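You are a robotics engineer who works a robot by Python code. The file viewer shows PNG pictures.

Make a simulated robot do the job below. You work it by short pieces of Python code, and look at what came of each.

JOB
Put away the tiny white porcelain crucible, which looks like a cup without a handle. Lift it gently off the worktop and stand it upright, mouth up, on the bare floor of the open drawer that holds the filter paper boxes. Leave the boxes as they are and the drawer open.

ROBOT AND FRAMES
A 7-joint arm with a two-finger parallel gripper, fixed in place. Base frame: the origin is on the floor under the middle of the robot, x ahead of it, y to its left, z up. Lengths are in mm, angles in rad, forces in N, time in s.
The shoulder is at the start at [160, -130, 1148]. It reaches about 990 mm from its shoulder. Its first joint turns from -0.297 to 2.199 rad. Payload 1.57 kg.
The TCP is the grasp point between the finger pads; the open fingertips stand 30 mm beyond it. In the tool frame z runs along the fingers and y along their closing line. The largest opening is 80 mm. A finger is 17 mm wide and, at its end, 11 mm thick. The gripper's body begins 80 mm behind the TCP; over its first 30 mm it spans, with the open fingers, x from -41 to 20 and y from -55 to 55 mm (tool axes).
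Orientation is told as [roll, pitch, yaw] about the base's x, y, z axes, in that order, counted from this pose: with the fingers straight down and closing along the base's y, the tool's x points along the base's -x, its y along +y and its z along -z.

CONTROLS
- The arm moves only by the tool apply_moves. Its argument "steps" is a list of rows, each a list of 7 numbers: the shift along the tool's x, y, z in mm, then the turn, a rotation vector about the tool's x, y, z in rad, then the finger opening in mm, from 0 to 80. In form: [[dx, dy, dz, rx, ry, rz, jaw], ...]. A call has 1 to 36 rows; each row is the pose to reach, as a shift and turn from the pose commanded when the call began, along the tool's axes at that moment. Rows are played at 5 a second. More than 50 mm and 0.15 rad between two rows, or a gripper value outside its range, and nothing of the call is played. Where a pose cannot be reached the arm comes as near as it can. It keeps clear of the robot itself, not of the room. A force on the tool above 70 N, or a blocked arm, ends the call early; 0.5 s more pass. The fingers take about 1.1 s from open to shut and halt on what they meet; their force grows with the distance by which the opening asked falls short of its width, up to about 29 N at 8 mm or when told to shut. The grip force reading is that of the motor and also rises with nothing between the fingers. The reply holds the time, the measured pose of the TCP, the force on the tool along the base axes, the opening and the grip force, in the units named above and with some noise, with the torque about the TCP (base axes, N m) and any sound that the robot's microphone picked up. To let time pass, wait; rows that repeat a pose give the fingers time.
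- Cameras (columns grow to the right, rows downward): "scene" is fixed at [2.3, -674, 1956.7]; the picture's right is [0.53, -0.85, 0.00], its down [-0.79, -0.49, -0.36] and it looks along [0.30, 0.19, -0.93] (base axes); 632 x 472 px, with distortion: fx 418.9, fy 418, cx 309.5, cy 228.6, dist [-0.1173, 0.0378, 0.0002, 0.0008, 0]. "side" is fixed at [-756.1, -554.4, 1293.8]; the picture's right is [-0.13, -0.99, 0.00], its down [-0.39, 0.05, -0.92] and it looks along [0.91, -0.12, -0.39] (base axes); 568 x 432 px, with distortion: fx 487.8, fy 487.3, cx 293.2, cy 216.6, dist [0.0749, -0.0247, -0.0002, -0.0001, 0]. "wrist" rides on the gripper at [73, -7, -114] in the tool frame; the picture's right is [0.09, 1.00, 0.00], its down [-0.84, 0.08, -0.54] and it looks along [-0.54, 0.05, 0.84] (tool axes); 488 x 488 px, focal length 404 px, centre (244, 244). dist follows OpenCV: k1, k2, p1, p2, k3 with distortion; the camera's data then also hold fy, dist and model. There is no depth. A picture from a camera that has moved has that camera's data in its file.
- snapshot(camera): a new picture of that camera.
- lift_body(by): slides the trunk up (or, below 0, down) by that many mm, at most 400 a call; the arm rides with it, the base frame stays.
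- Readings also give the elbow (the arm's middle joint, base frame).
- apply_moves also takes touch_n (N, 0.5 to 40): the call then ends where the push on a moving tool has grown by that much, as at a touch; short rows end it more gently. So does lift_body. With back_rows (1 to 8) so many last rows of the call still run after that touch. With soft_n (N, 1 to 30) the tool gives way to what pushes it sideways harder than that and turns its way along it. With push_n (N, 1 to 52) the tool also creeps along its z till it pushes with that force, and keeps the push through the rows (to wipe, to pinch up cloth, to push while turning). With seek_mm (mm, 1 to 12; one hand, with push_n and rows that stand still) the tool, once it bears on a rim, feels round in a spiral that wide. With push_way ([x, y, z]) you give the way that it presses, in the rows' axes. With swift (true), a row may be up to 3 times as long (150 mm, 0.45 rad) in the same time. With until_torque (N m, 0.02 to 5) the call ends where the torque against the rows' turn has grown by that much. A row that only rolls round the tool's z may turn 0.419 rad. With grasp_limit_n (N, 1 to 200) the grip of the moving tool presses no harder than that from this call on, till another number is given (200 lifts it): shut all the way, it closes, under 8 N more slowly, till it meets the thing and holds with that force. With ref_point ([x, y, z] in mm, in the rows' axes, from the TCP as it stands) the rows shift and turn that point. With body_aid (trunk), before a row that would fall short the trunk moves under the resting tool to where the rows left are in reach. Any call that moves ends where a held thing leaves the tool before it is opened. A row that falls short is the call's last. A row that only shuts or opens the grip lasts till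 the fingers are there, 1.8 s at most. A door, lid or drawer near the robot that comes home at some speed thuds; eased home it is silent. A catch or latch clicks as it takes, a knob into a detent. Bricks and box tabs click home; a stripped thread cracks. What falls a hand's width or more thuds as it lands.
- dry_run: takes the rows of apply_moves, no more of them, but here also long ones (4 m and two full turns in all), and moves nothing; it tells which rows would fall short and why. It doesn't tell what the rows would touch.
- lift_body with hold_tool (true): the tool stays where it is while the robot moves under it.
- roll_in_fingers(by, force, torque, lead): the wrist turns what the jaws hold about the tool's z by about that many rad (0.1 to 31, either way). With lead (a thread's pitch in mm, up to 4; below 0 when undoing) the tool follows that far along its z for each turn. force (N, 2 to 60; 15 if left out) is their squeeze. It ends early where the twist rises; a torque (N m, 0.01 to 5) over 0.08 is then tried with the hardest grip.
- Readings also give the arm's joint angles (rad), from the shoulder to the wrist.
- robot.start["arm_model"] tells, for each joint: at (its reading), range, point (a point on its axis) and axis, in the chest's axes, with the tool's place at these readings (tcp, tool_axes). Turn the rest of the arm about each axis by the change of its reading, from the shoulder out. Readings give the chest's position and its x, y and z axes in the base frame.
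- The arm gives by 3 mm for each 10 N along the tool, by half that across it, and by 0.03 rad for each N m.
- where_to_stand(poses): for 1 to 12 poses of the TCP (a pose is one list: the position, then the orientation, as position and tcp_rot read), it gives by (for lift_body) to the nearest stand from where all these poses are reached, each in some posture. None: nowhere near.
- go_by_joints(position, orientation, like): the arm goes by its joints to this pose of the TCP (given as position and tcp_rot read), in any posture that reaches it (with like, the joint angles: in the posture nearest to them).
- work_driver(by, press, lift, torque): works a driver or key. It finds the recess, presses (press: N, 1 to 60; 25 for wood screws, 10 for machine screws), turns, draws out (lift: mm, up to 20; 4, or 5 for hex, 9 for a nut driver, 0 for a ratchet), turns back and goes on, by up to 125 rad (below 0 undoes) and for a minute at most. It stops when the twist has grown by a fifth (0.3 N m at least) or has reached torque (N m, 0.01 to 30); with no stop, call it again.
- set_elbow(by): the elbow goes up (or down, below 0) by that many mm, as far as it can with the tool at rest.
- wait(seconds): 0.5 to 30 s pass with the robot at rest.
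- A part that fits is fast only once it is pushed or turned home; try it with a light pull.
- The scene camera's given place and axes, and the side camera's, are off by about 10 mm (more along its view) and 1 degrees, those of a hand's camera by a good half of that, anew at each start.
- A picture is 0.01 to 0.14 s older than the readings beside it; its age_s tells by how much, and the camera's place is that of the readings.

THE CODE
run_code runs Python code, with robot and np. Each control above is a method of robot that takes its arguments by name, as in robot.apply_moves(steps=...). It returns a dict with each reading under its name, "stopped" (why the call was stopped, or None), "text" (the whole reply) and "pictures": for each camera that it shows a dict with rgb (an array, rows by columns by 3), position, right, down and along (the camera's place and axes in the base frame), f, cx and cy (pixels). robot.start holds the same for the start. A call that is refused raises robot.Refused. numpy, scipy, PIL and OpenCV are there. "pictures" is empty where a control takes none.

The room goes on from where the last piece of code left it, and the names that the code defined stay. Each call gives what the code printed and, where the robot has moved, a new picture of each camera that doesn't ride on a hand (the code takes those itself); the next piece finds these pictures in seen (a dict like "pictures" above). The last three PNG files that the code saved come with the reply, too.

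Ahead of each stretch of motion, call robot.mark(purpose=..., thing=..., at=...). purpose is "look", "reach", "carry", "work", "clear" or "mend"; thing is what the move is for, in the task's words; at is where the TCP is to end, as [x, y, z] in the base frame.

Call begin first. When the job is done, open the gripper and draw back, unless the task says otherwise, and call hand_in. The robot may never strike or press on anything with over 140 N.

Request:
begin()

```text
The code runs in /workdir/runs/start0.
clock: 0.0
position: [433.9, -20.2, 1212.8]
tcp_rot: [0.0, 0.001, -0.001]
contact_force: [-0.8, -0.1, -0.6]
ft_torque: [-0.03, 0.02, -0.04]
grip_width: 80.3
grasp_force: 0.2
joint angles: [0.08, -0.236, 0.38, 2.21, 0.094, 1.152, 0.253]
elbow: [104.1, -108.7, 1548.6]
trunk travel left (down, up): [-723.0, 67.0]
chest position: [160.5, 0.7, 1147.5]
chest axes: [[1.0, 0.0002, -0.0003], [-0.0002, 1.0, -0.0003], [0.0003, 0.0003, 1.0]]
at 0 s; pictures: scene, side
```

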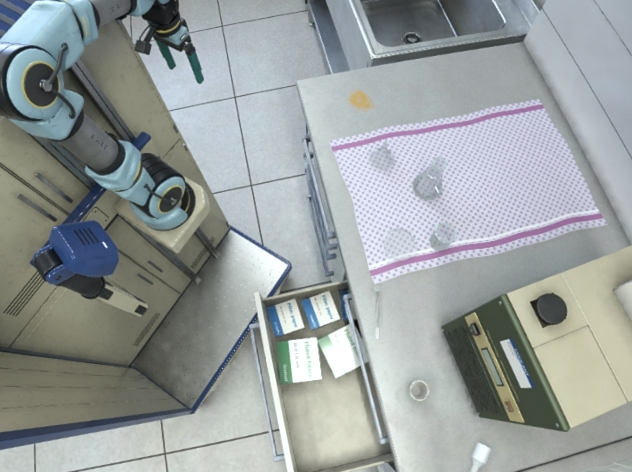

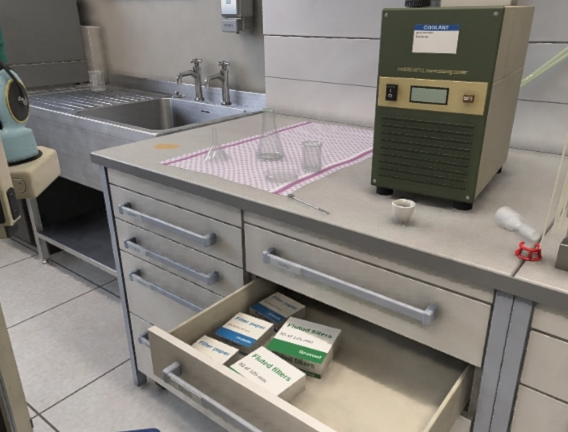

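```python
import cv2, json
from PIL import Image
print(robot.start.keys())
print(robot.start['text'])
print(robot.start['arm_model'])
P=robot.start['pictures']
for k,v in P.items():
    print(k,{a:b for a,b in v.items() if a!='rgb'})
    im=Image.fromarray(v['rgb']); im.resize((im.width*2,im.height*2),Image.LANCZOS).save(k+'.png')
w=robot.snapshot(camera='wrist')
print(w['text'])
W=w['pictures']['wrist']; print({a:b for a,b in W.items() if a!='rgb'})
Image.fromarray(W['rgb']).save('w.png')
```

```text
dict_keys(['stopped', 'text', 'clock', 'position', 'tcp_rot', 'contact_force', 'ft_torque', 'grip_width', 'grasp_force', 'joint angles', 'elbow', 'trunk travel left (down, up)', 'chest position', 'chest axes', 'pictures', 'arm_model'])
clock: 0.0
position: [433.9, -20.2, 1212.8]
tcp_rot: [0.0, 0.001, -0.001]
contact_force: [-0.8, -0.1, -0.6]
ft_torque: [-0.03, 0.02, -0.04]
grip_width: 80.3
grasp_force: 0.2
joint angles: [0.08, -0.236, 0.38, 2.21, 0.094, 1.152, 0.253]
elbow: [104.1, -108.7, 1548.6]
trunk travel left (down, up): [-723.0, 67.0]
chest position: [160.5, 0.7, 1147.5]
chest axes: [[1.0, 0.0002, -0.0003], [-0.0002, 1.0, -0.0003], [0.0003, 0.0003, 1.0]]
{'at': [0.07941, -0.23475, 0.38101, 2.20994, 0.09477, 1.15192, 0.25272], 'range': [[-0.2618, 2.16421], [-0.31416, 2.70526], [-2.56563, 2.56563], [0.03491, 2.56563], [-2.86234, 2.86234], [-2.00713, 2.00713], [-3.00197, 3.00197]], 'point': [[-0.3, -130.3, -99.6], [-0.3, -130.3, 0.4], [-28.4, -128.1, 117.9], [-57.5, -111.3, 400.6], [57.9, -77.6, 389.6], [272.8, -22.0, 290.9], [272.8, -22.0, 220.9]], 'axis': [[0.0003, 0.0003, -1.0], [0.0794, 0.9968, 0.0003], [-0.2322, 0.0182, 0.9725], [-0.2867, 0.9541, -0.0863], [0.8845, 0.229, -0.4065], [-0.2506, 0.9681, 0.0002], [0.0003, 0.0002, -1.0]], 'slides': [False, False, False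, False, False, False, False], 'tcp': [272.8, -21.9, 65.9], 'tool_axes': [[-1.0, -0.0005, -0.0003], [-0.0005, 1.0, 0.0002], [0.0003, 0.0002, -1.0]]}
scene {'position': array([   2.3, -674. , 1956.7]), 'right': array([ 0.5263, -0.8503,  0.    ]), 'down': array([-0.7938, -0.4913, -0.3584]), 'along': array([ 0.3047,  0.1886, -0.9336]), 'f': 418.9, 'cx': 309.5, 'cy': 228.6, 'fy': 418.0, 'dist': array([-0.1173,  0.0378,  0.0002,  0.0008,  0.    ]), 'model': 'radial', 'age_s': 0.058}
wrist {'position': array([ 360.3,  -27.4, 1327.4]), 'right': array([-0.0938,  0.9956,  0.    ]), 'down': array([0.8371, 0.0788, 0.5413]), 'along': array([ 0.5389,  0.0508, -0.8408]), 'f': 403.9, 'cx': 244.0, 'cy': 244.0, 'age_s': 0.049}
side {'position': array([-756.1, -554.4, 1293.8]), 'right': array([-0.127 , -0.9919,  0.    ]), 'down': array([-0.3874,  0.0496, -0.9206]), 'along': array([ 0.9131, -0.1169, -0.3906]), 'f': 487.8, 'cx': 293.2, 'cy': 216.6, 'fy': 487.3, 'dist': array([ 0.0749, -0.0247, -0.0002, -0.0001,  0.    ]), 'model': 'radial', 'age_s': 0.064}
taken
{'position': array([ 360.3,  -27.4, 1327.4]), 'right': array([-0.0938,  0.9956,  0.    ]), 'down': array([0.8371, 0.0788, 0.5413]), 'along': array([ 0.5389,  0.0508, -0.8408]), 'f': 403.9, 'cx': 244.0, 'cy': 244.0, 'age_s': 0.049}
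at 0 s; pictures: wrist.png, side.png, w.png
```

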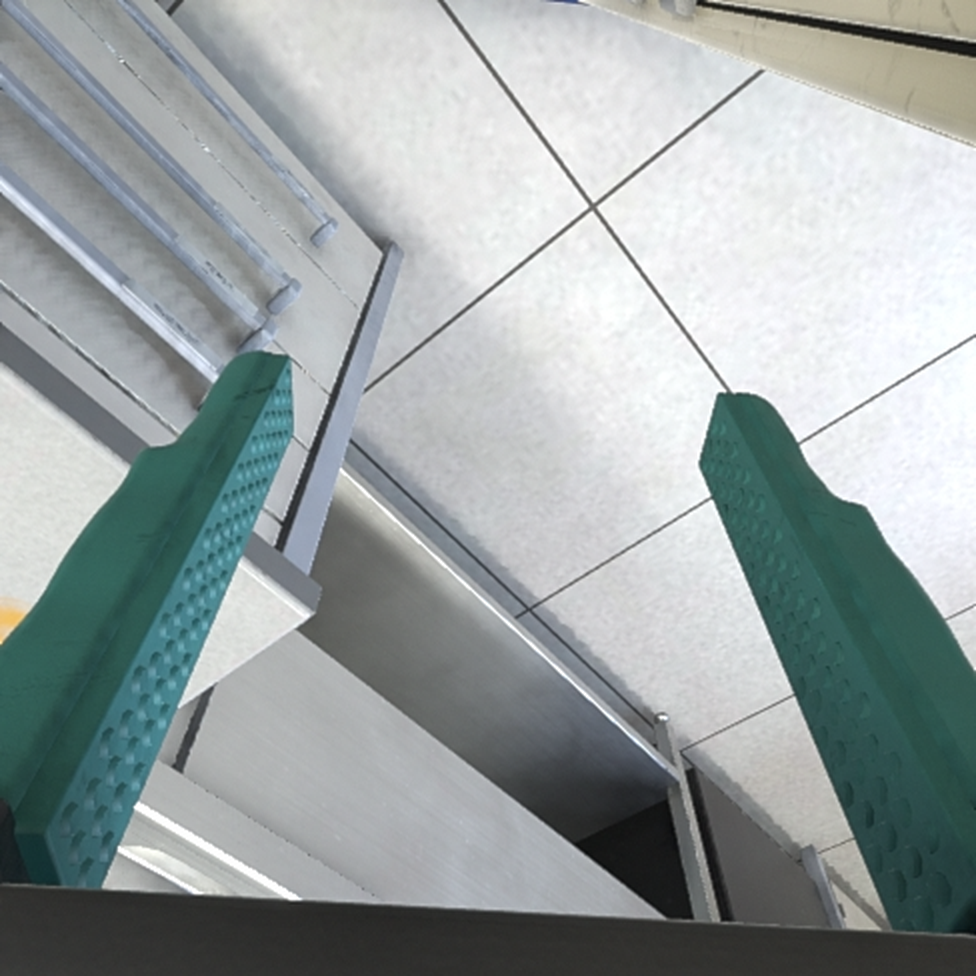

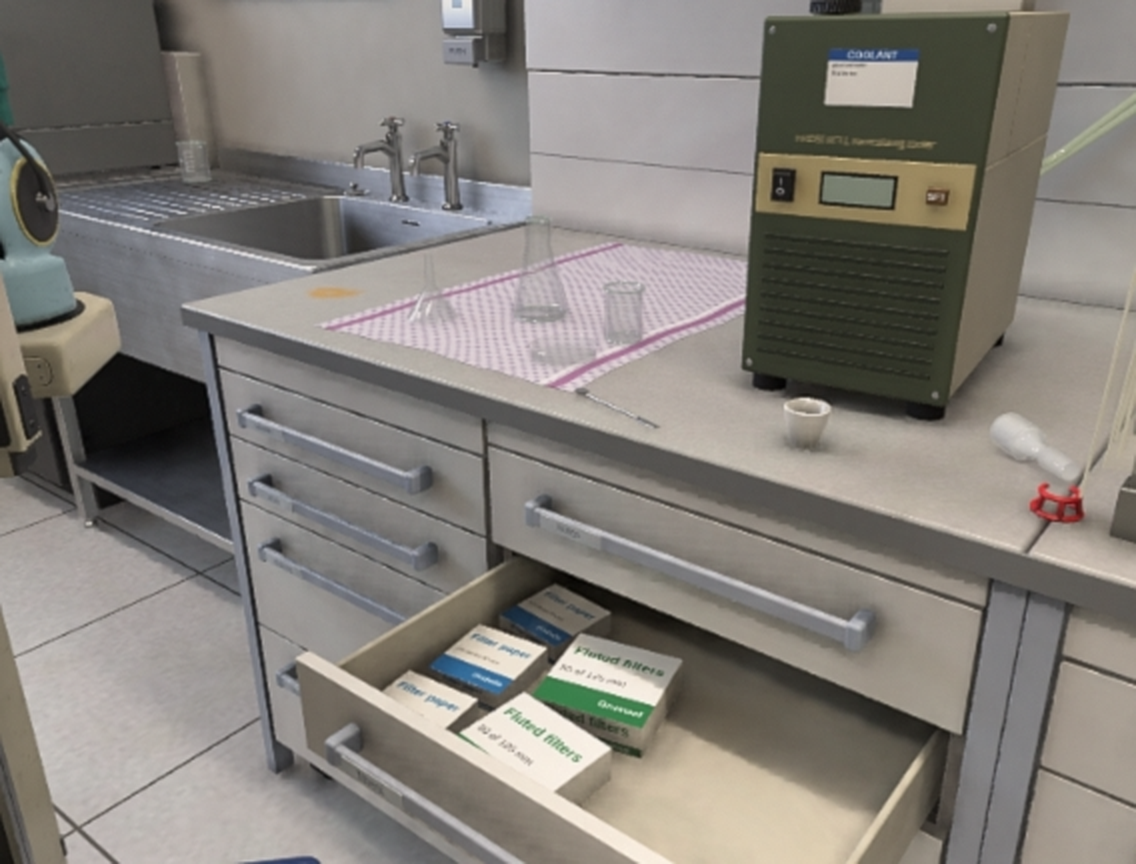

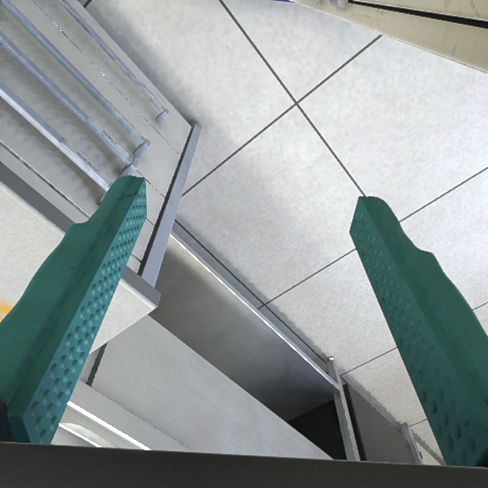

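```python
def crop(c,box,s,name):
    im=Image.fromarray(c['rgb']).crop(box); im=im.resize((im.width*s,im.height*s),Image.BICUBIC); im.save(name)
crop(P['scene'],(230,260,530,472),4,'a.png')
crop(P['scene'],(395,365,445,415),16,'b.png')
crop(P['side'],(380,185,430,235),16,'c.png')
```

```text
at 0 s; pictures: a.png, b.png, c.png
```

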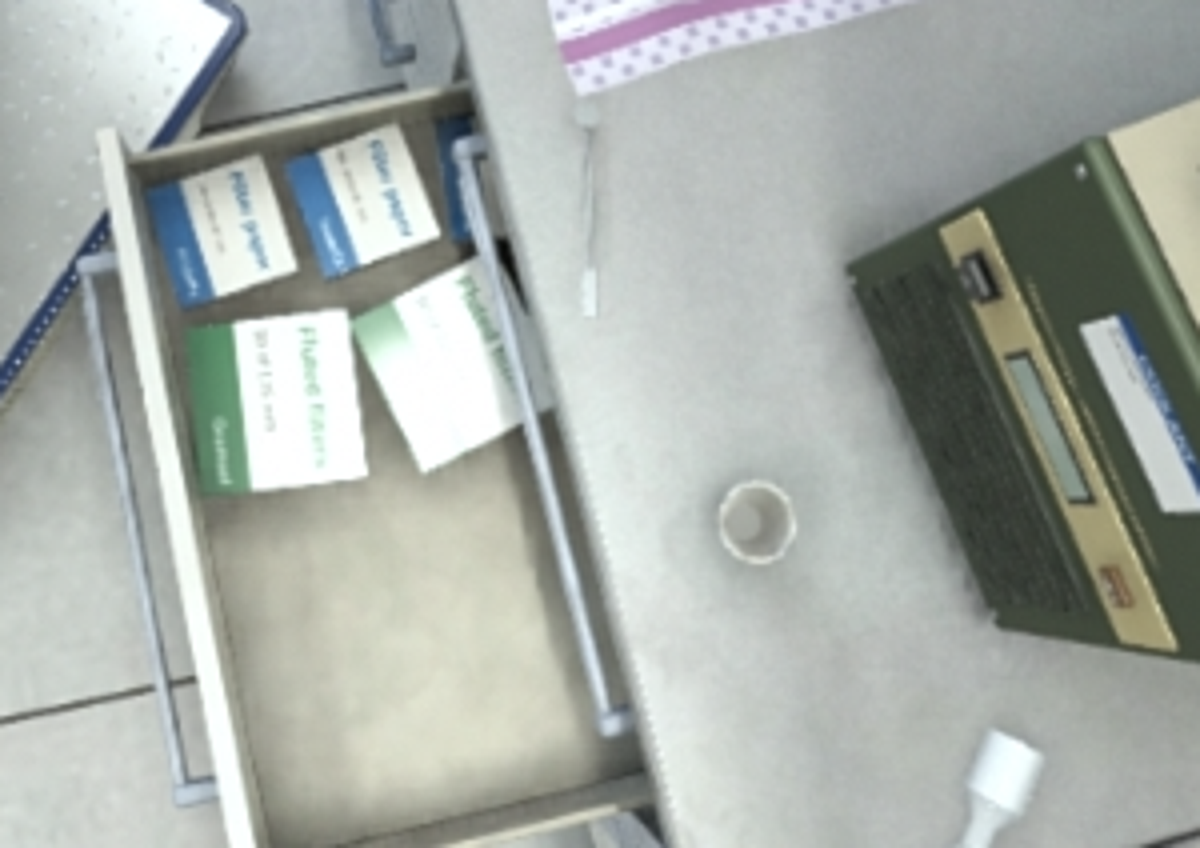

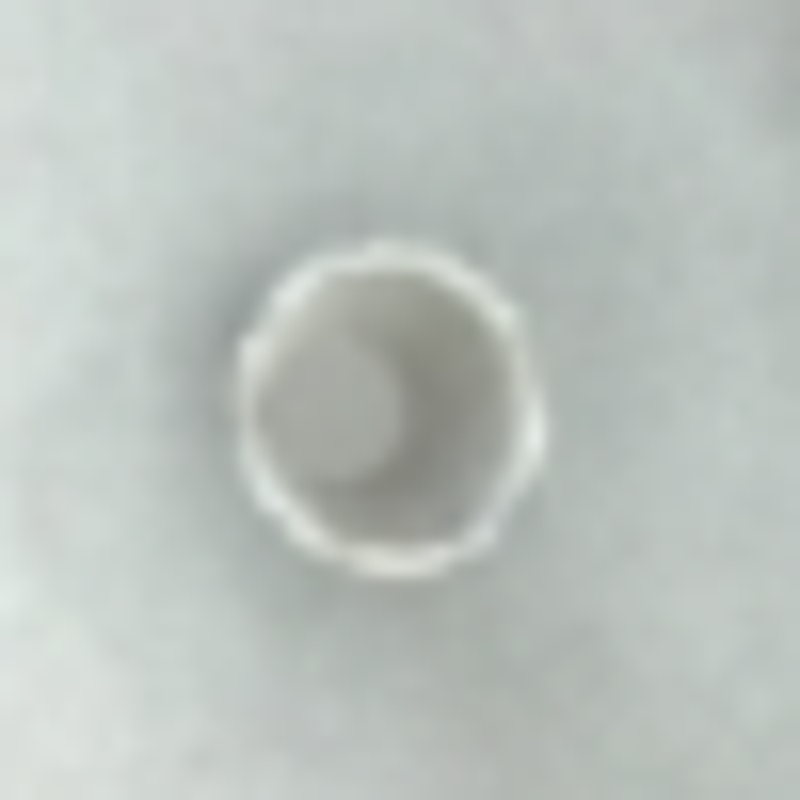

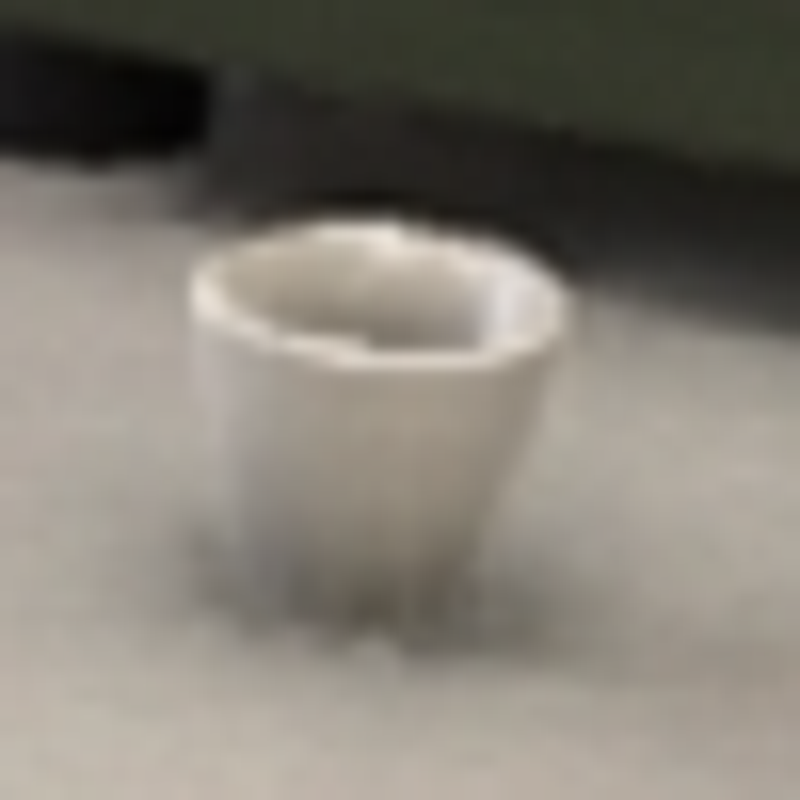

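View /workdir/runs/start0/scene.png

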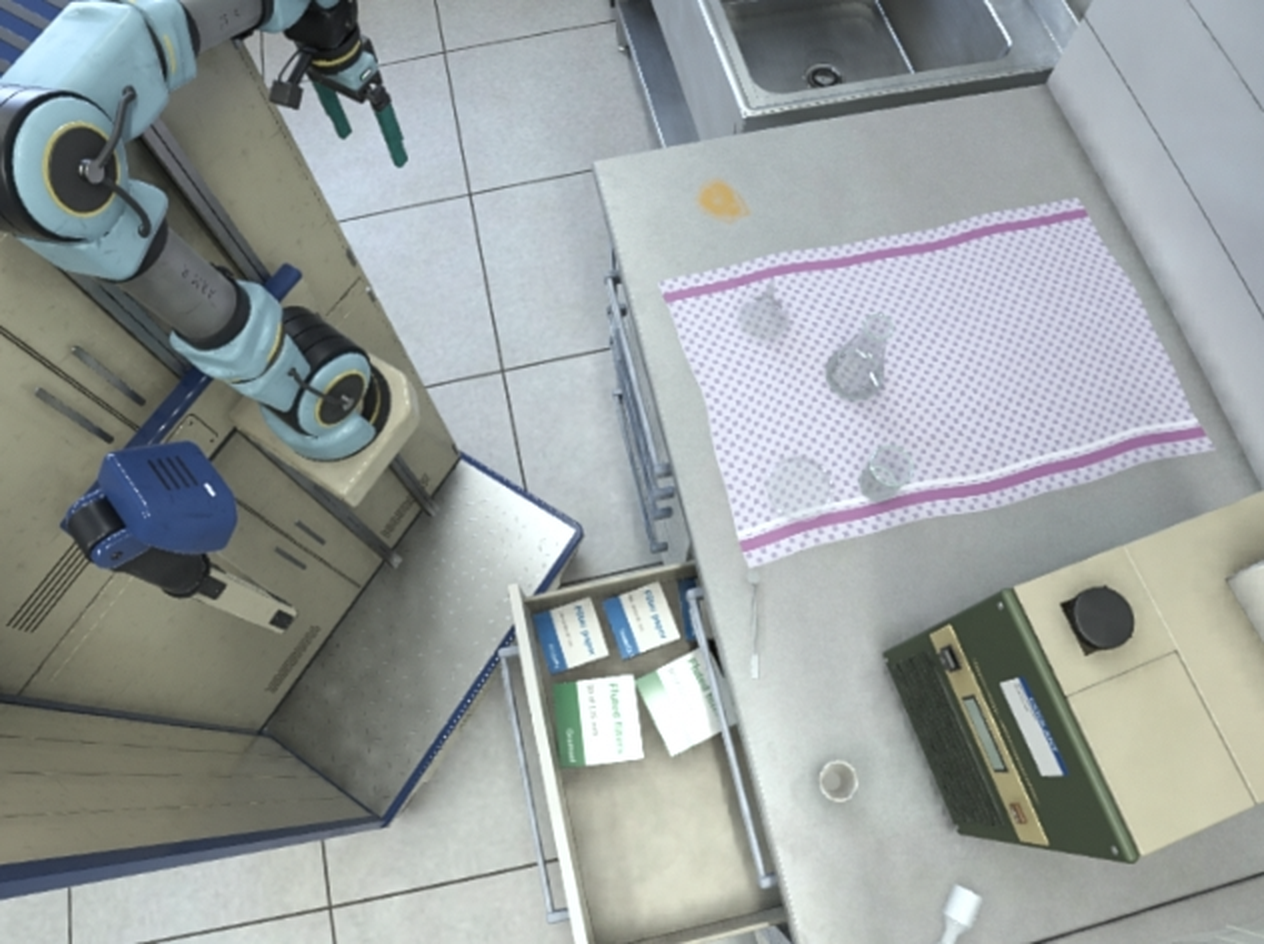

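```python
def ray(c,u,v):
    fx=c['f']; fy=c.get('fy',fx)
    if 'dist' in c:
        K=np.array([[fx,0,c['cx']],[0,fy,c['cy']],[0,0,1.]])
        x,y=cv2.undistortPoints(np.array([[[u,v]]],float),K,np.array(c['dist'],float))[0,0]
    else: x=(u-c['cx'])/fx; y=(v-c['cy'])/fy
    d=np.array(c['along'])+x*np.array(c['right'])+y*np.array(c['down'])
    return np.array(c['position'],float),d/np.linalg.norm(d)
def tri(*rs):
    A=np.zeros((3,3));b=np.zeros(3)
    for o,d in rs:
        M=np.eye(3)-np.outer(d,d);A+=M;b+=M@o
    p=np.linalg.solve(A,b)
    return p.round(1),[round(float(np.linalg.norm(np.cross(p-o,d))),1) for o,d in rs]
def onz(c,u,v,z):
    o,d=ray(c,u,v); return (o+d*(z-o[2])/d[2]).round(1)
def proj(c,p):
    q=np.array(p,float)-c['position']
    x=q@c['right']/(q@c['along']);y=q@c['down']/(q@c['along'])
    if 'dist' in c:
        k1,k2,p1,p2,k3=c['dist'];r=x*x+y*y;f=1+k1*r+k2*r*r+k3*r**3
        x,y=x*f+2*p1*x*y+p2*(r+2*x*x),y*f+p1*(r+2*y*y)+2*p2*x*y
    return np.array([c['cx']+c['f']*x,c['cy']+c.get('fy',c['f'])*y])
S,D=P['scene'],P['side']
pts={'rim':((395+393/16-.5,365+410/16-.5),(380+381/16-.5,185+294/16-.5)),
'topcorner':((297,80.5),(91,153.5)),
'drawer front left top':((256.5,292),(151,326.5)),
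'towel front right':((375,283.5),(283,196)),
'towel front left':((330,141.5),(159,162)),
'cooler top left':((505,295),(383,9)),
'cooler top right':((567,429),(503,7)),
'cooler bottom left':((442.5,327),(371.5,184)),
'cooler bottom right':((479,415),(472,203)),
'upper handle right':((382.5,440.5),(427,315)),
'upper handle left':((345.5,297),(267,255)),
'low handle left':((251,326),(168,371)),
'green box 2 corner FR':((335.5,377.5),(321,363)),
'green box 2 corner FL':((318,339.5),(266.5,348)),
'green box 1 corner BR':((321.5,379),(305,373.5)),
'green box 1 corner BL':((316,337),(261,345.5)),
'spatula tip':((377.5,338.5),(329,213)),
}
for k,(a,b) in pts.items(): print(k,tri(ray(S,*a),ray(D,*b)))
crop(D,(130,250,530,432),3,'a.png')
```

```text
rim (array([ 127.9, -893.9,  933.8]), [2.4, 2.4])
topcorner (array([ 771.4, -139.2,  879.9]), [10.5, 10.5])
drawer front left top (array([ 154.9, -373.5,  662.8]), [9.8, 9.8])
towel front right (array([ 310.5, -675.8,  890.8]), [8.9, 8.9])
towel front left (array([ 618.8, -356. ,  892.3]), [8.1, 8.1])
cooler top left (array([ 290. , -872.6, 1290.1]), [2.4, 2.4])
cooler top right (array([  147.5, -1043.9,  1290.3]), [0.6, 0.6])
cooler bottom left (array([ 293.1, -877.5,  918. ]), [4.2, 4.2])
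cooler bottom right (array([  151.7, -1049.6,   916.1]), [0.3, 0.3])
upper handle right (array([ -14.1, -907. ,  761. ]), [3.3, 3.3])
upper handle left (array([ 267.7, -627.8,  760.3]), [4.6, 4.6])
low handle left (array([  59.9, -413. ,  620.1]), [7.5, 7.5])
green box 2 corner FR (array([  67.9, -723.9,  599.5]), [4.4, 4.4])
green box 2 corner FL (array([ 139.5, -615. ,  593.4]), [6.2, 6.2])
green box 1 corner BR (array([  41.6, -687.5,  598.2]), [6.3, 6.3])
green box 1 corner BL (array([ 142.4, -604.4,  599. ]), [7.6, 7.6])
spatula tip (array([ 188.9, -755.3,  893.7]), [2.8, 2.8])
at 0 s; pictures: a.png
```

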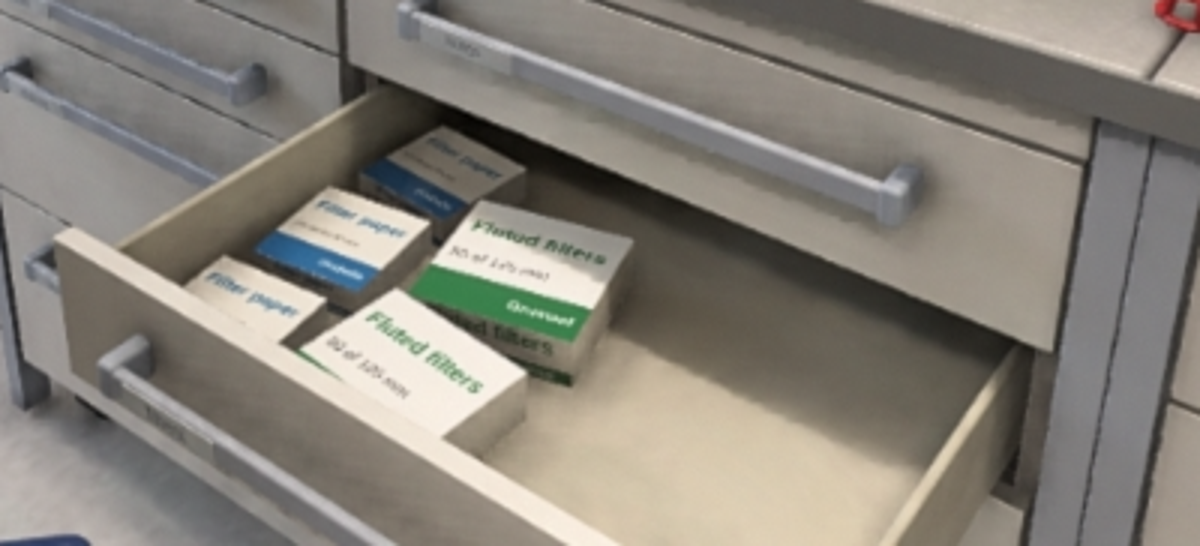

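```python
from scipy.spatial.transform import Rotation as Rot, Slerp
ea=np.array([-0.7071,-0.7071,0]); eb=np.array([0.7071,-0.7071,0])
def ab(p): return np.round([p@ea,p@eb,p[2]],1)
print('cruc',ab(np.array([127.9,-893.9,933.8])))
for k,(a,b) in pts.items(): print(k,ab(tri(ray(S,*a),ray(D,*b))[0]))
for n,uv,z in [('edge1',(345,270),895),('edge2',(395,460),895),('front inner top1',(262.5,300),665),('front inner top2',(293,470),665),
   ('right wall top',(390,461),645),('right wall top',(355,470),645),('floor right',(390,453),550),('floor right',(330,469),550),('floor front',(296.5,465),550),('floor front',(282,392),550),('mid',(330,420),550)]:
    p=onz(S,*uv,z); print(n,p,ab(p))
# box height : green box 2 FR corner bottom in side picture
o,d=ray(D,130+572/3-.5,250+386/3-.5); p=np.array([67.9,-723.9]); t=(p-o[:2])@d[:2]/(d[:2]@d[:2]); print(o+t*d)
o,d=ray(D,130+575/3-.5,250+342/3-.5); t=(p-o[:2])@d[:2]/(d[:2]@d[:2]); print(o+t*d)
R0=np.diag([-1.,1,-1])
def RM(rpy): return Rot.from_euler('xyz',rpy).as_matrix()@R0
def RPY(R): return Rot.from_matrix(R@R0.T).as_euler('xyz')
def rows(p0,Ra,poses):
    return [[*map(float,Ra.T@(np.array(p)-p0)),*map(float,Rot.from_matrix(Ra.T@R).as_rotvec()),float(j)] for p,R,j in poses]
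cp=np.array(robot.start['position']); cR=RM(robot.start['tcp_rot'])
for yaw in (-0.785,-1.1,-1.57):
  for lean in (0,0.15,0.3):
    print(yaw,lean,robot.where_to_stand(poses=[[128,-894,932,0,-lean,yaw],[120,-880,1030,0,-lean,yaw],[-60,-770,590,0,-lean,yaw]])['text'])
```

```text
cruc [541.6 722.5 933.8]
rim [541.6 722.5 933.8]
topcorner [-447.   643.9  879.9]
drawer front left top [154.6 373.6 662.8]
towel front right [258.3 697.4 890.8]
towel front left [-185.8  689.3  892.3]
cooler top left [ 412.   822.1 1290.1]
cooler top right [ 633.8  842.4 1290.3]
cooler bottom left [413.2 827.7 918. ]
cooler bottom right [634.9 849.4 916.1]
upper handle right [651.3 631.4 761. ]
upper handle left [254.6 633.2 760.3]
low handle left [249.7 334.4 620.1]
green box 2 corner FR [463.9 559.9 599.5]
green box 2 corner FL [336.2 533.5 593.4]
green box 1 corner BR [456.7 515.5 598.2]
green box 1 corner BL [326.7 528.1 599. ]
spatula tip [400.5 667.6 893.7]
edge1 [ 298.8 -599.9  895. ] [212.9 635.5 895. ]
edge2 [ -35.5 -929.5  895. ] [682.4 632.1 895. ]
front inner top1 [ 143.9 -414.2  665. ] [191.1 394.6 665. ]
front inner top2 [-214.9 -753.9  665. ] [685.  381.1 665. ]
right wall top [ -54.1 -978.6  645. ] [730.2 653.7 645. ]
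right wall top [-126.2 -904.7  645. ] [728.9 550.5 645. ]
floor right [ -38.  -989.5  550. ] [726.5 672.8 550. ]
floor right [-172.6 -855.1  550. ] [726.7 482.6 550. ]
floor front [-216.5 -762.5  550. ] [692.3 386.1 550. ]
floor front [ -58.5 -608.7  550. ] [471.8 389.  550. ]
mid [ -50.5 -781.7  550. ] [588.4 517.  550. ]
[  68.94941692 -718.62793204  559.04722297]
[  68.69015361 -719.96368436  598.00309638]
-0.785 0 by: None
-0.785 0.15 by: None
-0.785 0.3 by: None
-1.1 0 by: None
-1.1 0.15 by: None
-1.1 0.3 by: -100.0
-1.57 0 by: None
-1.57 0.15 by: None
-1.57 0.3 by: -100.0
at 0 s; pictures: scene, side
```

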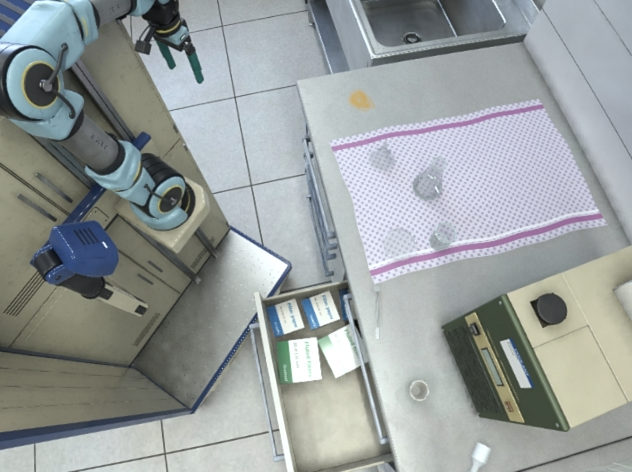

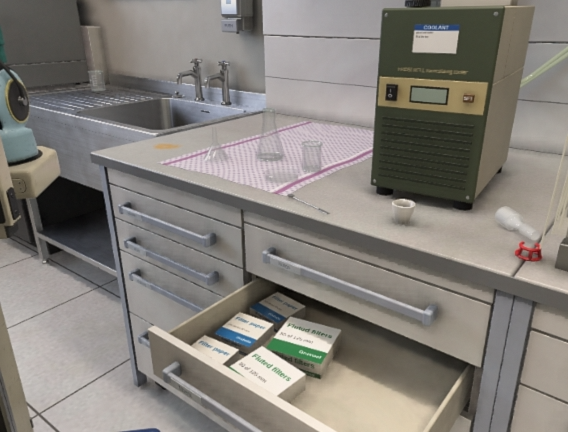

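```python
for lean in (0.2,0.3,0.4):
    for nm,ps in [('grasp',[128,-894,932,0,-lean,-1.4]),('hover',[122,-870,1030,0,-lean,-1.4]),('over',[-45,-770,1000,0,-lean,-1.9]),('place',[-45,-770,590,0,-lean,-1.9])]:
        print(lean,nm,robot.where_to_stand(poses=[ps])['text'])
def bez(cps,n=400):
    t=np.linspace(0,1,n)[:,None,None]; c=np.array(cps,float)[None].repeat(n,0)
    while c.shape[1]>1: c=(1-t)*c[:,:-1]+t*c[:,1:]
    return c[:,0]
def path(curve,Ra,Rb,ja,jb,n,ramp=(4,4),rot_span=(0,1)):
    L=np.r_[0,np.cumsum(np.linalg.norm(np.diff(curve,axis=0),axis=1))]
    i=np.arange(n); v=np.minimum(1,np.minimum((i+1)/(ramp[0]+1),(n-i)/(ramp[1]+1))); s=np.cumsum(v)/v.sum()
    e0,e1=RPY(Ra),RPY(Rb); out=[]
    for u in s:
        p=np.array([np.interp(u*L[-1],L,curve[:,k]) for k in range(3)])
        w=np.clip((u-rot_span[0])/(rot_span[1]-rot_span[0]),0,1)
        out.append((p,RM(e0+(e1-e0)*w),ja+(jb-ja)*u))
    return out
Rg=RM([0,-0.3,-1.4]); g=np.array([128,-894,934.]); hov=g-Rg[:,2]*95
print(hov)
p1=path(bez([cp,[500,-380,1213],[130,-620,1170],hov]),cR,Rg,80,80,27)
r1=rows(cp,cR,p1); print(np.linalg.norm(np.diff(np.array(r1)[:,:3],axis=0),axis=1).max())
Rp=RM([0,-0.3,-1.9])
print(robot.dry_run(steps=r1)['text'])
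print(robot.dry_run(steps=r1+rows(cp,cR,[(g,Rg,80),(g+[0,0,60],Rg,80),([-45,-770,980],Rp,80),([-45,-770,780],Rp,80),([-45,-770,680],Rp,80),([-45,-770,590],Rp,80)]))['text'])
```

```text
0.2 grasp by: 0.0
0.2 hover by: 0.0
0.2 over by: 0.0
0.2 place by: -300.0
0.3 grasp by: 0.0
0.3 hover by: 0.0
0.3 over by: 0.0
0.3 place by: -300.0
0.4 grasp by: 0.0
0.4 hover by: 0.0
0.4 over by: 0.0
0.4 place by: -200.0
[ 123.22827111 -866.33407075 1024.75696647]
41.405322688431085
every row is in reach
every row is in reach
at 0 s; pictures: scene, side
```

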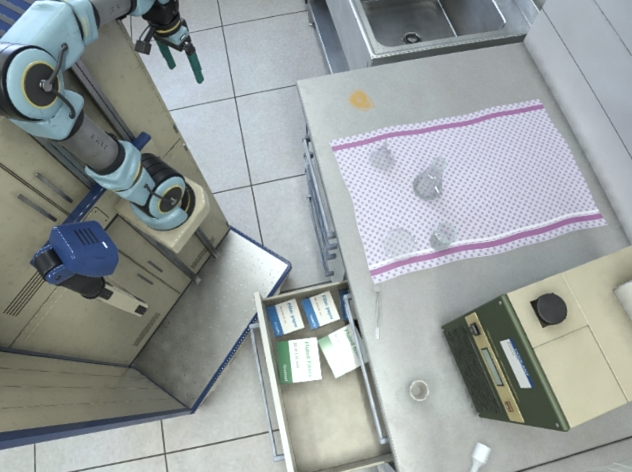

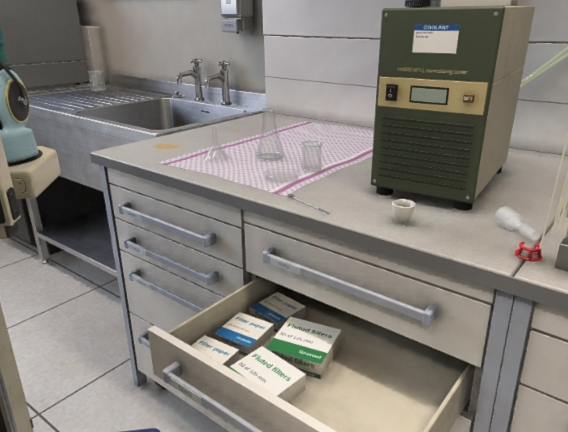

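```python
def go(poses,**kw):
    global cp,cR
    r=robot.apply_moves(steps=rows(cp,cR,poses),**kw)
    print(r['text'])
    if r['stopped']: cp=np.array(r['position']); cR=RM(r['tcp_rot'])
    else: cp=np.array(poses[-1][0],float); cR=poses[-1][1]
    return r
robot.mark(purpose='reach',thing='porcelain crucible',at=[128,-894,934])
r=go(p1)
W1=robot.snapshot(camera='wrist')['pictures']['wrist']
crop(W1,(0,0,488,488),2,'w.png'); print({a:b for a,b in W1.items() if a!='rgb'}); print(proj(W1,g))
```

```text
clock: 6.5
position: [124.1, -868.2, 1025.9]
tcp_rot: [0.003, -0.297, -1.4]
contact_force: [-0.4, -0.3, 0.0]
ft_torque: [-0.02, -0.03, 0.02]
grip_width: 80.3
grasp_force: 0.1
joint angles: [1.349, 0.97, -0.595, 1.148, 0.721, 0.922, -0.639]
elbow: [219.2, -477.4, 1348.8]
joints allow a turn about the tool's z of: [3.84, -3.142]
trunk travel left (down, up): [-723.0, 67.0]
chest position: [159.9, -1.9, 1148.7]
chest axes: [[1.0, 0.0, -0.0002], [0.0, 1.0, 0.0007], [0.0002, -0.0007, 1.0]]
{'position': array([  99.9, -769. , 1113.4]), 'right': array([ 0.9652,  0.2603, -0.0234]), 'down': array([ 0.1848, -0.6167,  0.7652]), 'along': array([ 0.1846, -0.743 , -0.6434]), 'f': 403.9, 'cx': 244.0, 'cy': 244.0, 'age_s': 0.036}
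[241.69675377 139.95170005]
at 7 s; pictures: scene, side, w.png
```

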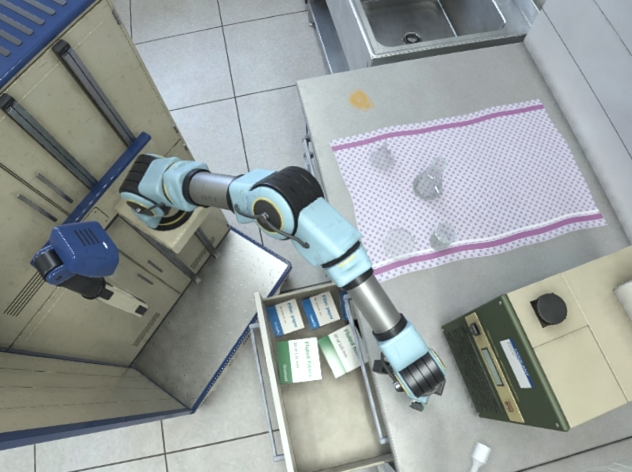

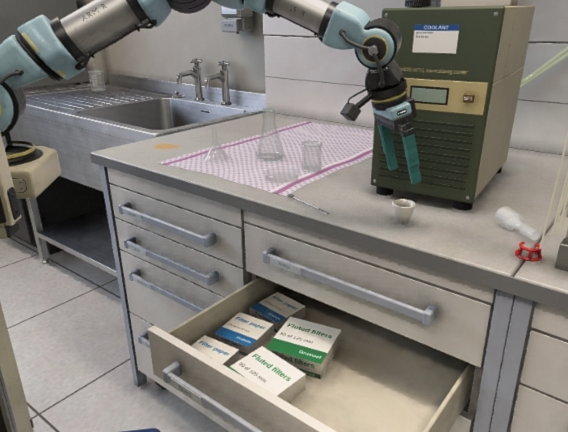

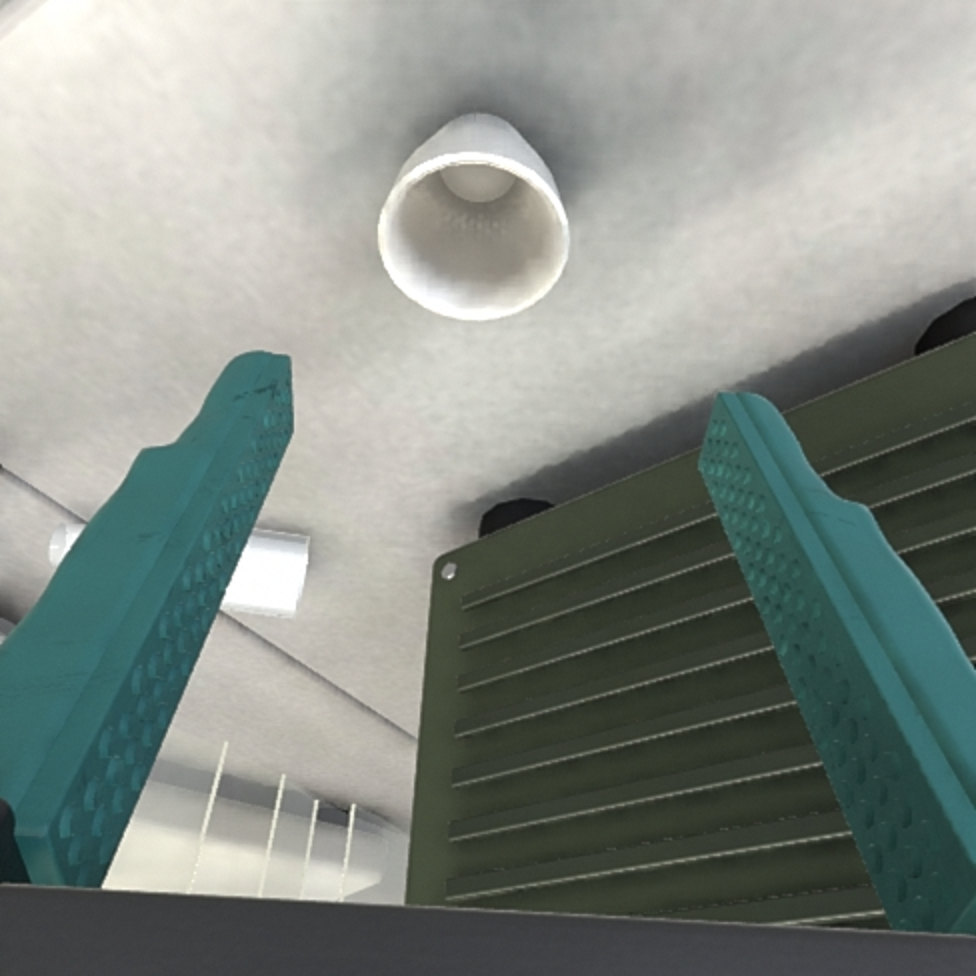

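```python
mp=np.array(r['position']); mR=RM(r['tcp_rot'])
D1=seen['side']; S1=seen['scene']
for x in (8.5,-8.5):
    for y in (-40,40):
        q=mp+mR@np.array([x,y,30]); print(x,y,proj(W1,q)*2,proj(D1,q))
from PIL import ImageDraw
def overlay(c,box,s,name,pts3):
    im=Image.fromarray(c['rgb']).crop(box); im=im.resize((im.width*s,im.height*s),Image.BICUBIC); d=ImageDraw.Draw(im)
    for q in pts3:
        u,v=(proj(c,q)+.5-np.array(box[:2]))*s; d.ellipse([u-2,v-2,u+2,v+2],fill='red')
    im.save(name)
fp=[mp+mR@np.array([x,y,z]) for x in(8.5,-8.5) for y in (-51,-40,40,51) for z in (30,0,-30)]
overlay(D1,(360,120,450,235),9,'a.png',fp)
overlay(W1,(0,0,488,488),2,'b.png',fp)
crop(W1,(170,40,310,180),7,'c.png')
print(tri(ray(W1,236.5,117.5),ray(S,*pts['rim'][0]),ray(D,*pts['rim'][1])), onz(W1,236.5,117.5,936))
```

```text
8.5 -40 [279.45963019 340.63581336] [405.71692951 181.41701376]
8.5 40 [694.42188833 377.0754036 ] [386.0375243 169.126515 ]
-8.5 -40 [283.23936603 419.7477767 ] [413.72420534 178.0749445 ]
-8.5 40 [675.12956439 452.14928029] [393.50349368 166.04964563]
(array([ 125.5, -890.9,  931.9]), [7.2, 5.9, 2.6]) [ 121.8 -880.5  936. ]
at 7 s; pictures: a.png, b.png, c.png
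```

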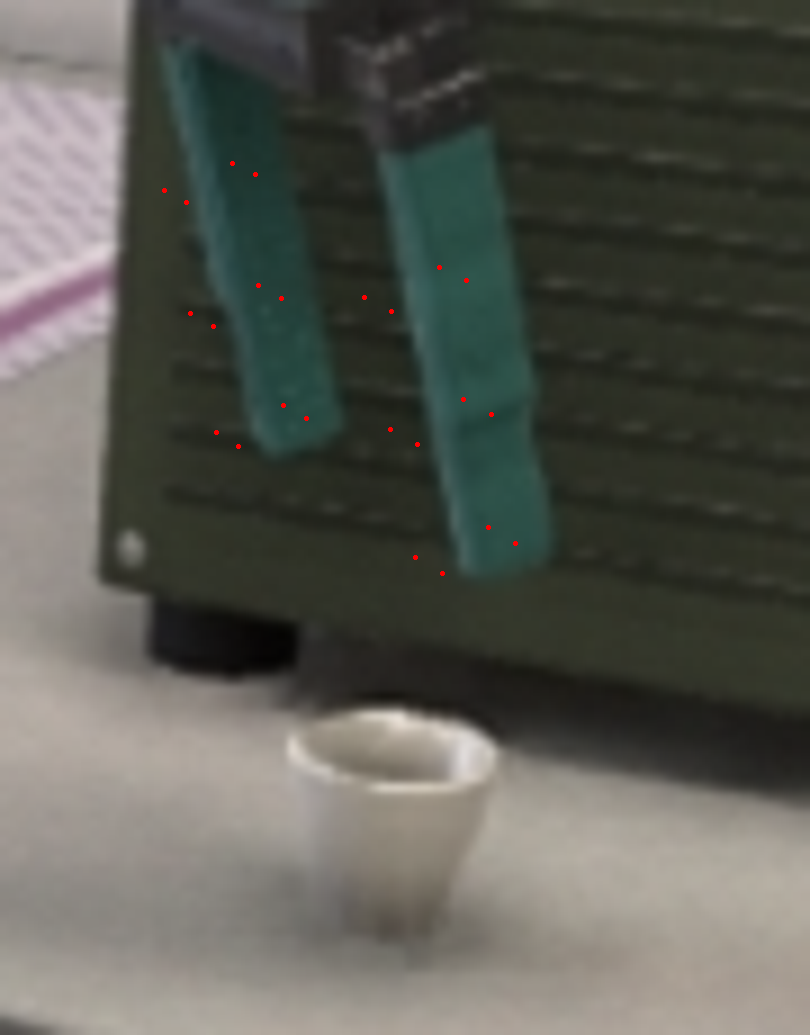

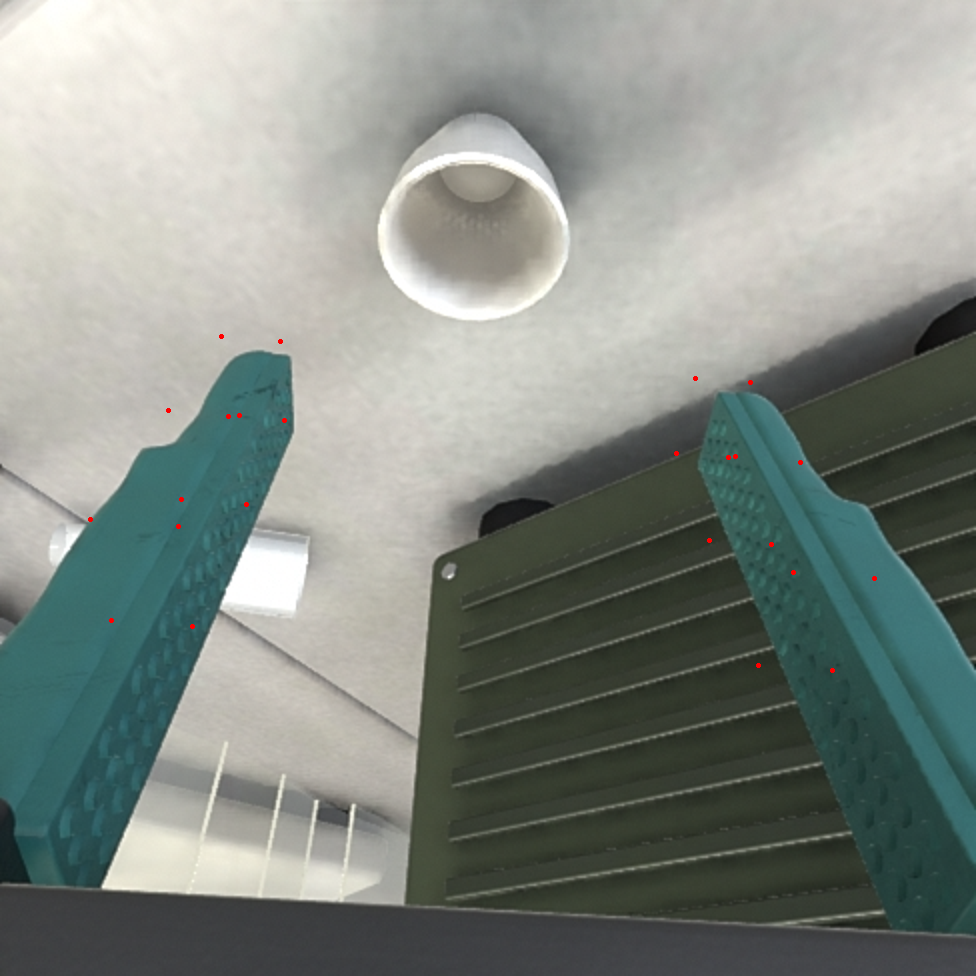

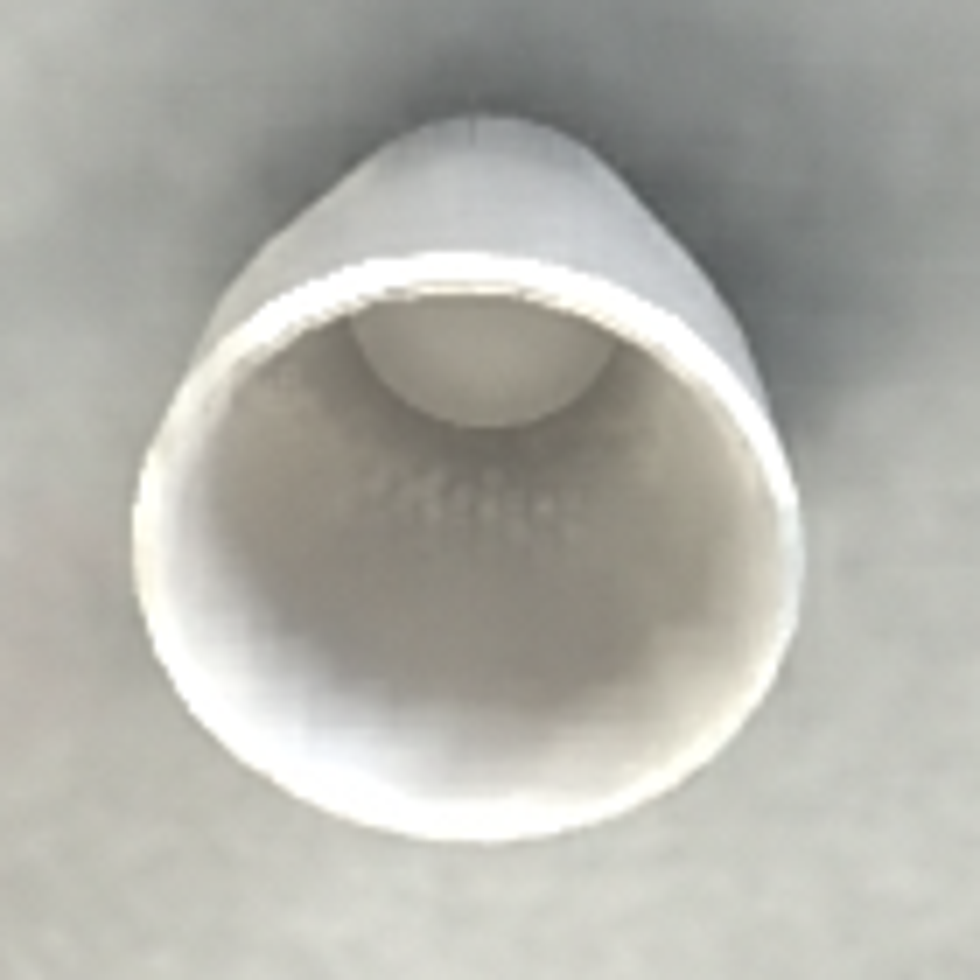

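```python
from scipy.optimize import least_squares
def fixw(c,x):
    A=np.array([c['right'],c['down'],c['along']]).T
    B=A@Rot.from_rotvec(x[3:6]).as_matrix()
    d=dict(c); d['position']=c['position']+A@x[:3]; d['right'],d['down'],d['along']=B.T; return d
obs={(8.5,-40.1):(291,356),(8.5,40.1):(718,392),(-8.5,-40.1):(294,433),(-8.5,40.1):(699,465)}
def res(x):
    c=fixw(W1,x); e=[]
    for (a,b),uv in obs.items(): e+=list((proj(c,mp+mR@np.array([a,b,30]))-(np.array(uv)/2-.5))/1.0)
    return e+list(x[:3]/[4,4,7])+list(x[3:]/0.008)
xw=least_squares(res,np.zeros(6)).x; print(xw,np.round(res(xw),1))
W1c=fixw(W1,xw)
def fixd(c):
    d=dict(c); d['cx']=c['cx']+3.4; d['cy']=c['cy']+0.8; return d
Dc=fixd(D)
rimw=[(170+u/7-.5,40+v/7-.5) for u,v in [(133,535),(803,560),(465,252),(480,842),(230,340),(700,335),(240,762),(700,765)]]
def res2(x):
    e=[np.linalg.norm((lambda o,d:o+d*(x[2]-o[2])/d[2])(*ray(W1c,*uv))[:2]-x[:2])-x[3] for uv in rimw]
    return e+list((proj(Dc,x[:3])-pts['rim'][1]))
s=least_squares(res2,[124,-884,934,23]); print(s.x,np.round(s.fun,2))
for z in (926,930,934,938,942): 
    q=np.array([onz(W1c,*uv,z) for uv in rimw]); f=least_squares(lambda x:np.linalg.norm(q[:,:2]-x[:2],axis=1)-x[2],[120,-880,23]).x
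    print(z,f,proj(Dc,[f[0],f[1],z])-pts['rim'][1], 2*f[2]*487.8/((np.array([f[0],f[1],z])-D['position'])@D['along']))
for z in (890,895,900,905): print(z,onz(W1c,170+485/7-.5,40+114/7-.5,z),onz(W1c,170+487/7-.5,40+428/7-.5,z+2.5), proj(Dc,[s.x[0]-12,s.x[1]+4,z]))
```

```text
[-2.76441548e+00 -3.02044184e+00  4.20272304e+00 -1.20095732e-04
 -2.75189524e-03  1.87477359e-03] [ 0.1 -0.9  0.2 -0.8  0.3  0.8 -0.7  0.9 -0.7 -0.8  0.6 -0.  -0.3  0.2]
[ 118.40241693 -879.72515915  939.13391002   22.88703403] [-0.03 -0.04  0.09 -0.13 -0.27  0.32  0.22 -0.16 -0.47  0.27]
926 [ 120.01116641 -888.09881757   24.65253758] [2.76190837 5.87949401] 24.475688993621308
930 [ 119.54904466 -885.53630008   24.11731738] [1.77119688 4.17562234] 24.000090459909586
934 [ 119.03084604 -882.93419207   23.57002436] [0.76617928 2.47511031] 23.511570718983066
938 [ 118.54796516 -880.38785828   23.00942023] [-0.22188142  0.75886561] 23.0064838712778
942 [ 118.05442035 -877.8467396    22.51292994] [-1.20997263 -0.96356989] 22.56347793454064
890 [ 115.9 -871.4  890. ] [ 122.3 -895.6  892.5] [400.76513316 228.17402113]
895 [ 115.4 -869.1  895. ] [ 121.7 -892.7  897.5] [400.97270019 225.90113632]
900 [ 115.  -866.8  900. ] [ 121.1 -889.9  902.5] [401.1814259  223.61919087]
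905 [ 114.6 -864.5  905. ] [ 120.6 -887.   907.5] [401.39132119 221.3281086 ]
at 7 s; pictures: none, as the robot has not moved
```

```python
g=np.array([118.5,-880.5,938.5]); gc=cp+(g-mp)
robot.mark(purpose='reach',thing='porcelain crucible',at=list(map(float,g)))
r=go(path(bez([cp,gc-Rg[:,2]*40,gc]),cR,Rg,80,66,7,ramp=(2,4)))
mp=np.array(r['position']); mR=RM(r['tcp_rot'])
W2=robot.snapshot(camera='wrist')['pictures']['wrist']; W2c=fixw(W2,xw)
D2=robot.snapshot(camera='side')['pictures']['side']
ring=lambda c,rad:[np.array(c)+rad*np.array([np.cos(t),np.sin(t),0]) for t in np.linspace(0,2*np.pi,24,endpoint=False)]
overlay(W2c,(0,0,488,488),2,'w.png',ring(mp,23)+[mp+mR@np.array([x,y,z]) for x in(8.5,-8.5) for y in (-33,33) for z in (30,0)])
overlay(fixd(D2),(360,160,450,240),10,'a.png',ring(mp,23))
```

```text
clock: 8.4
position: [120.2, -880.5, 937.6]
tcp_rot: [0.002, -0.299, -1.394]
contact_force: [-0.3, -0.1, 0.3]
ft_torque: [0.01, 0.01, 0.0]
grip_width: 67.3
grasp_force: 0.1
joint angles: [1.384, 1.107, -0.55, 1.114, 0.78, 0.817, -0.684]
elbow: [208.7, -502.2, 1297.8]
joints allow a turn about the tool's z of: [3.84, -3.142]
trunk travel left (down, up): [-723.0, 67.0]
chest position: [160.0, -1.6, 1147.6]
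chest axes: [[1.0, 0.0001, -0.0002], [-0.0001, 1.0, 0.0007], [0.0002, -0.0007, 1.0]]
at 9 s; pictures: scene, side, w.png, a.png
```

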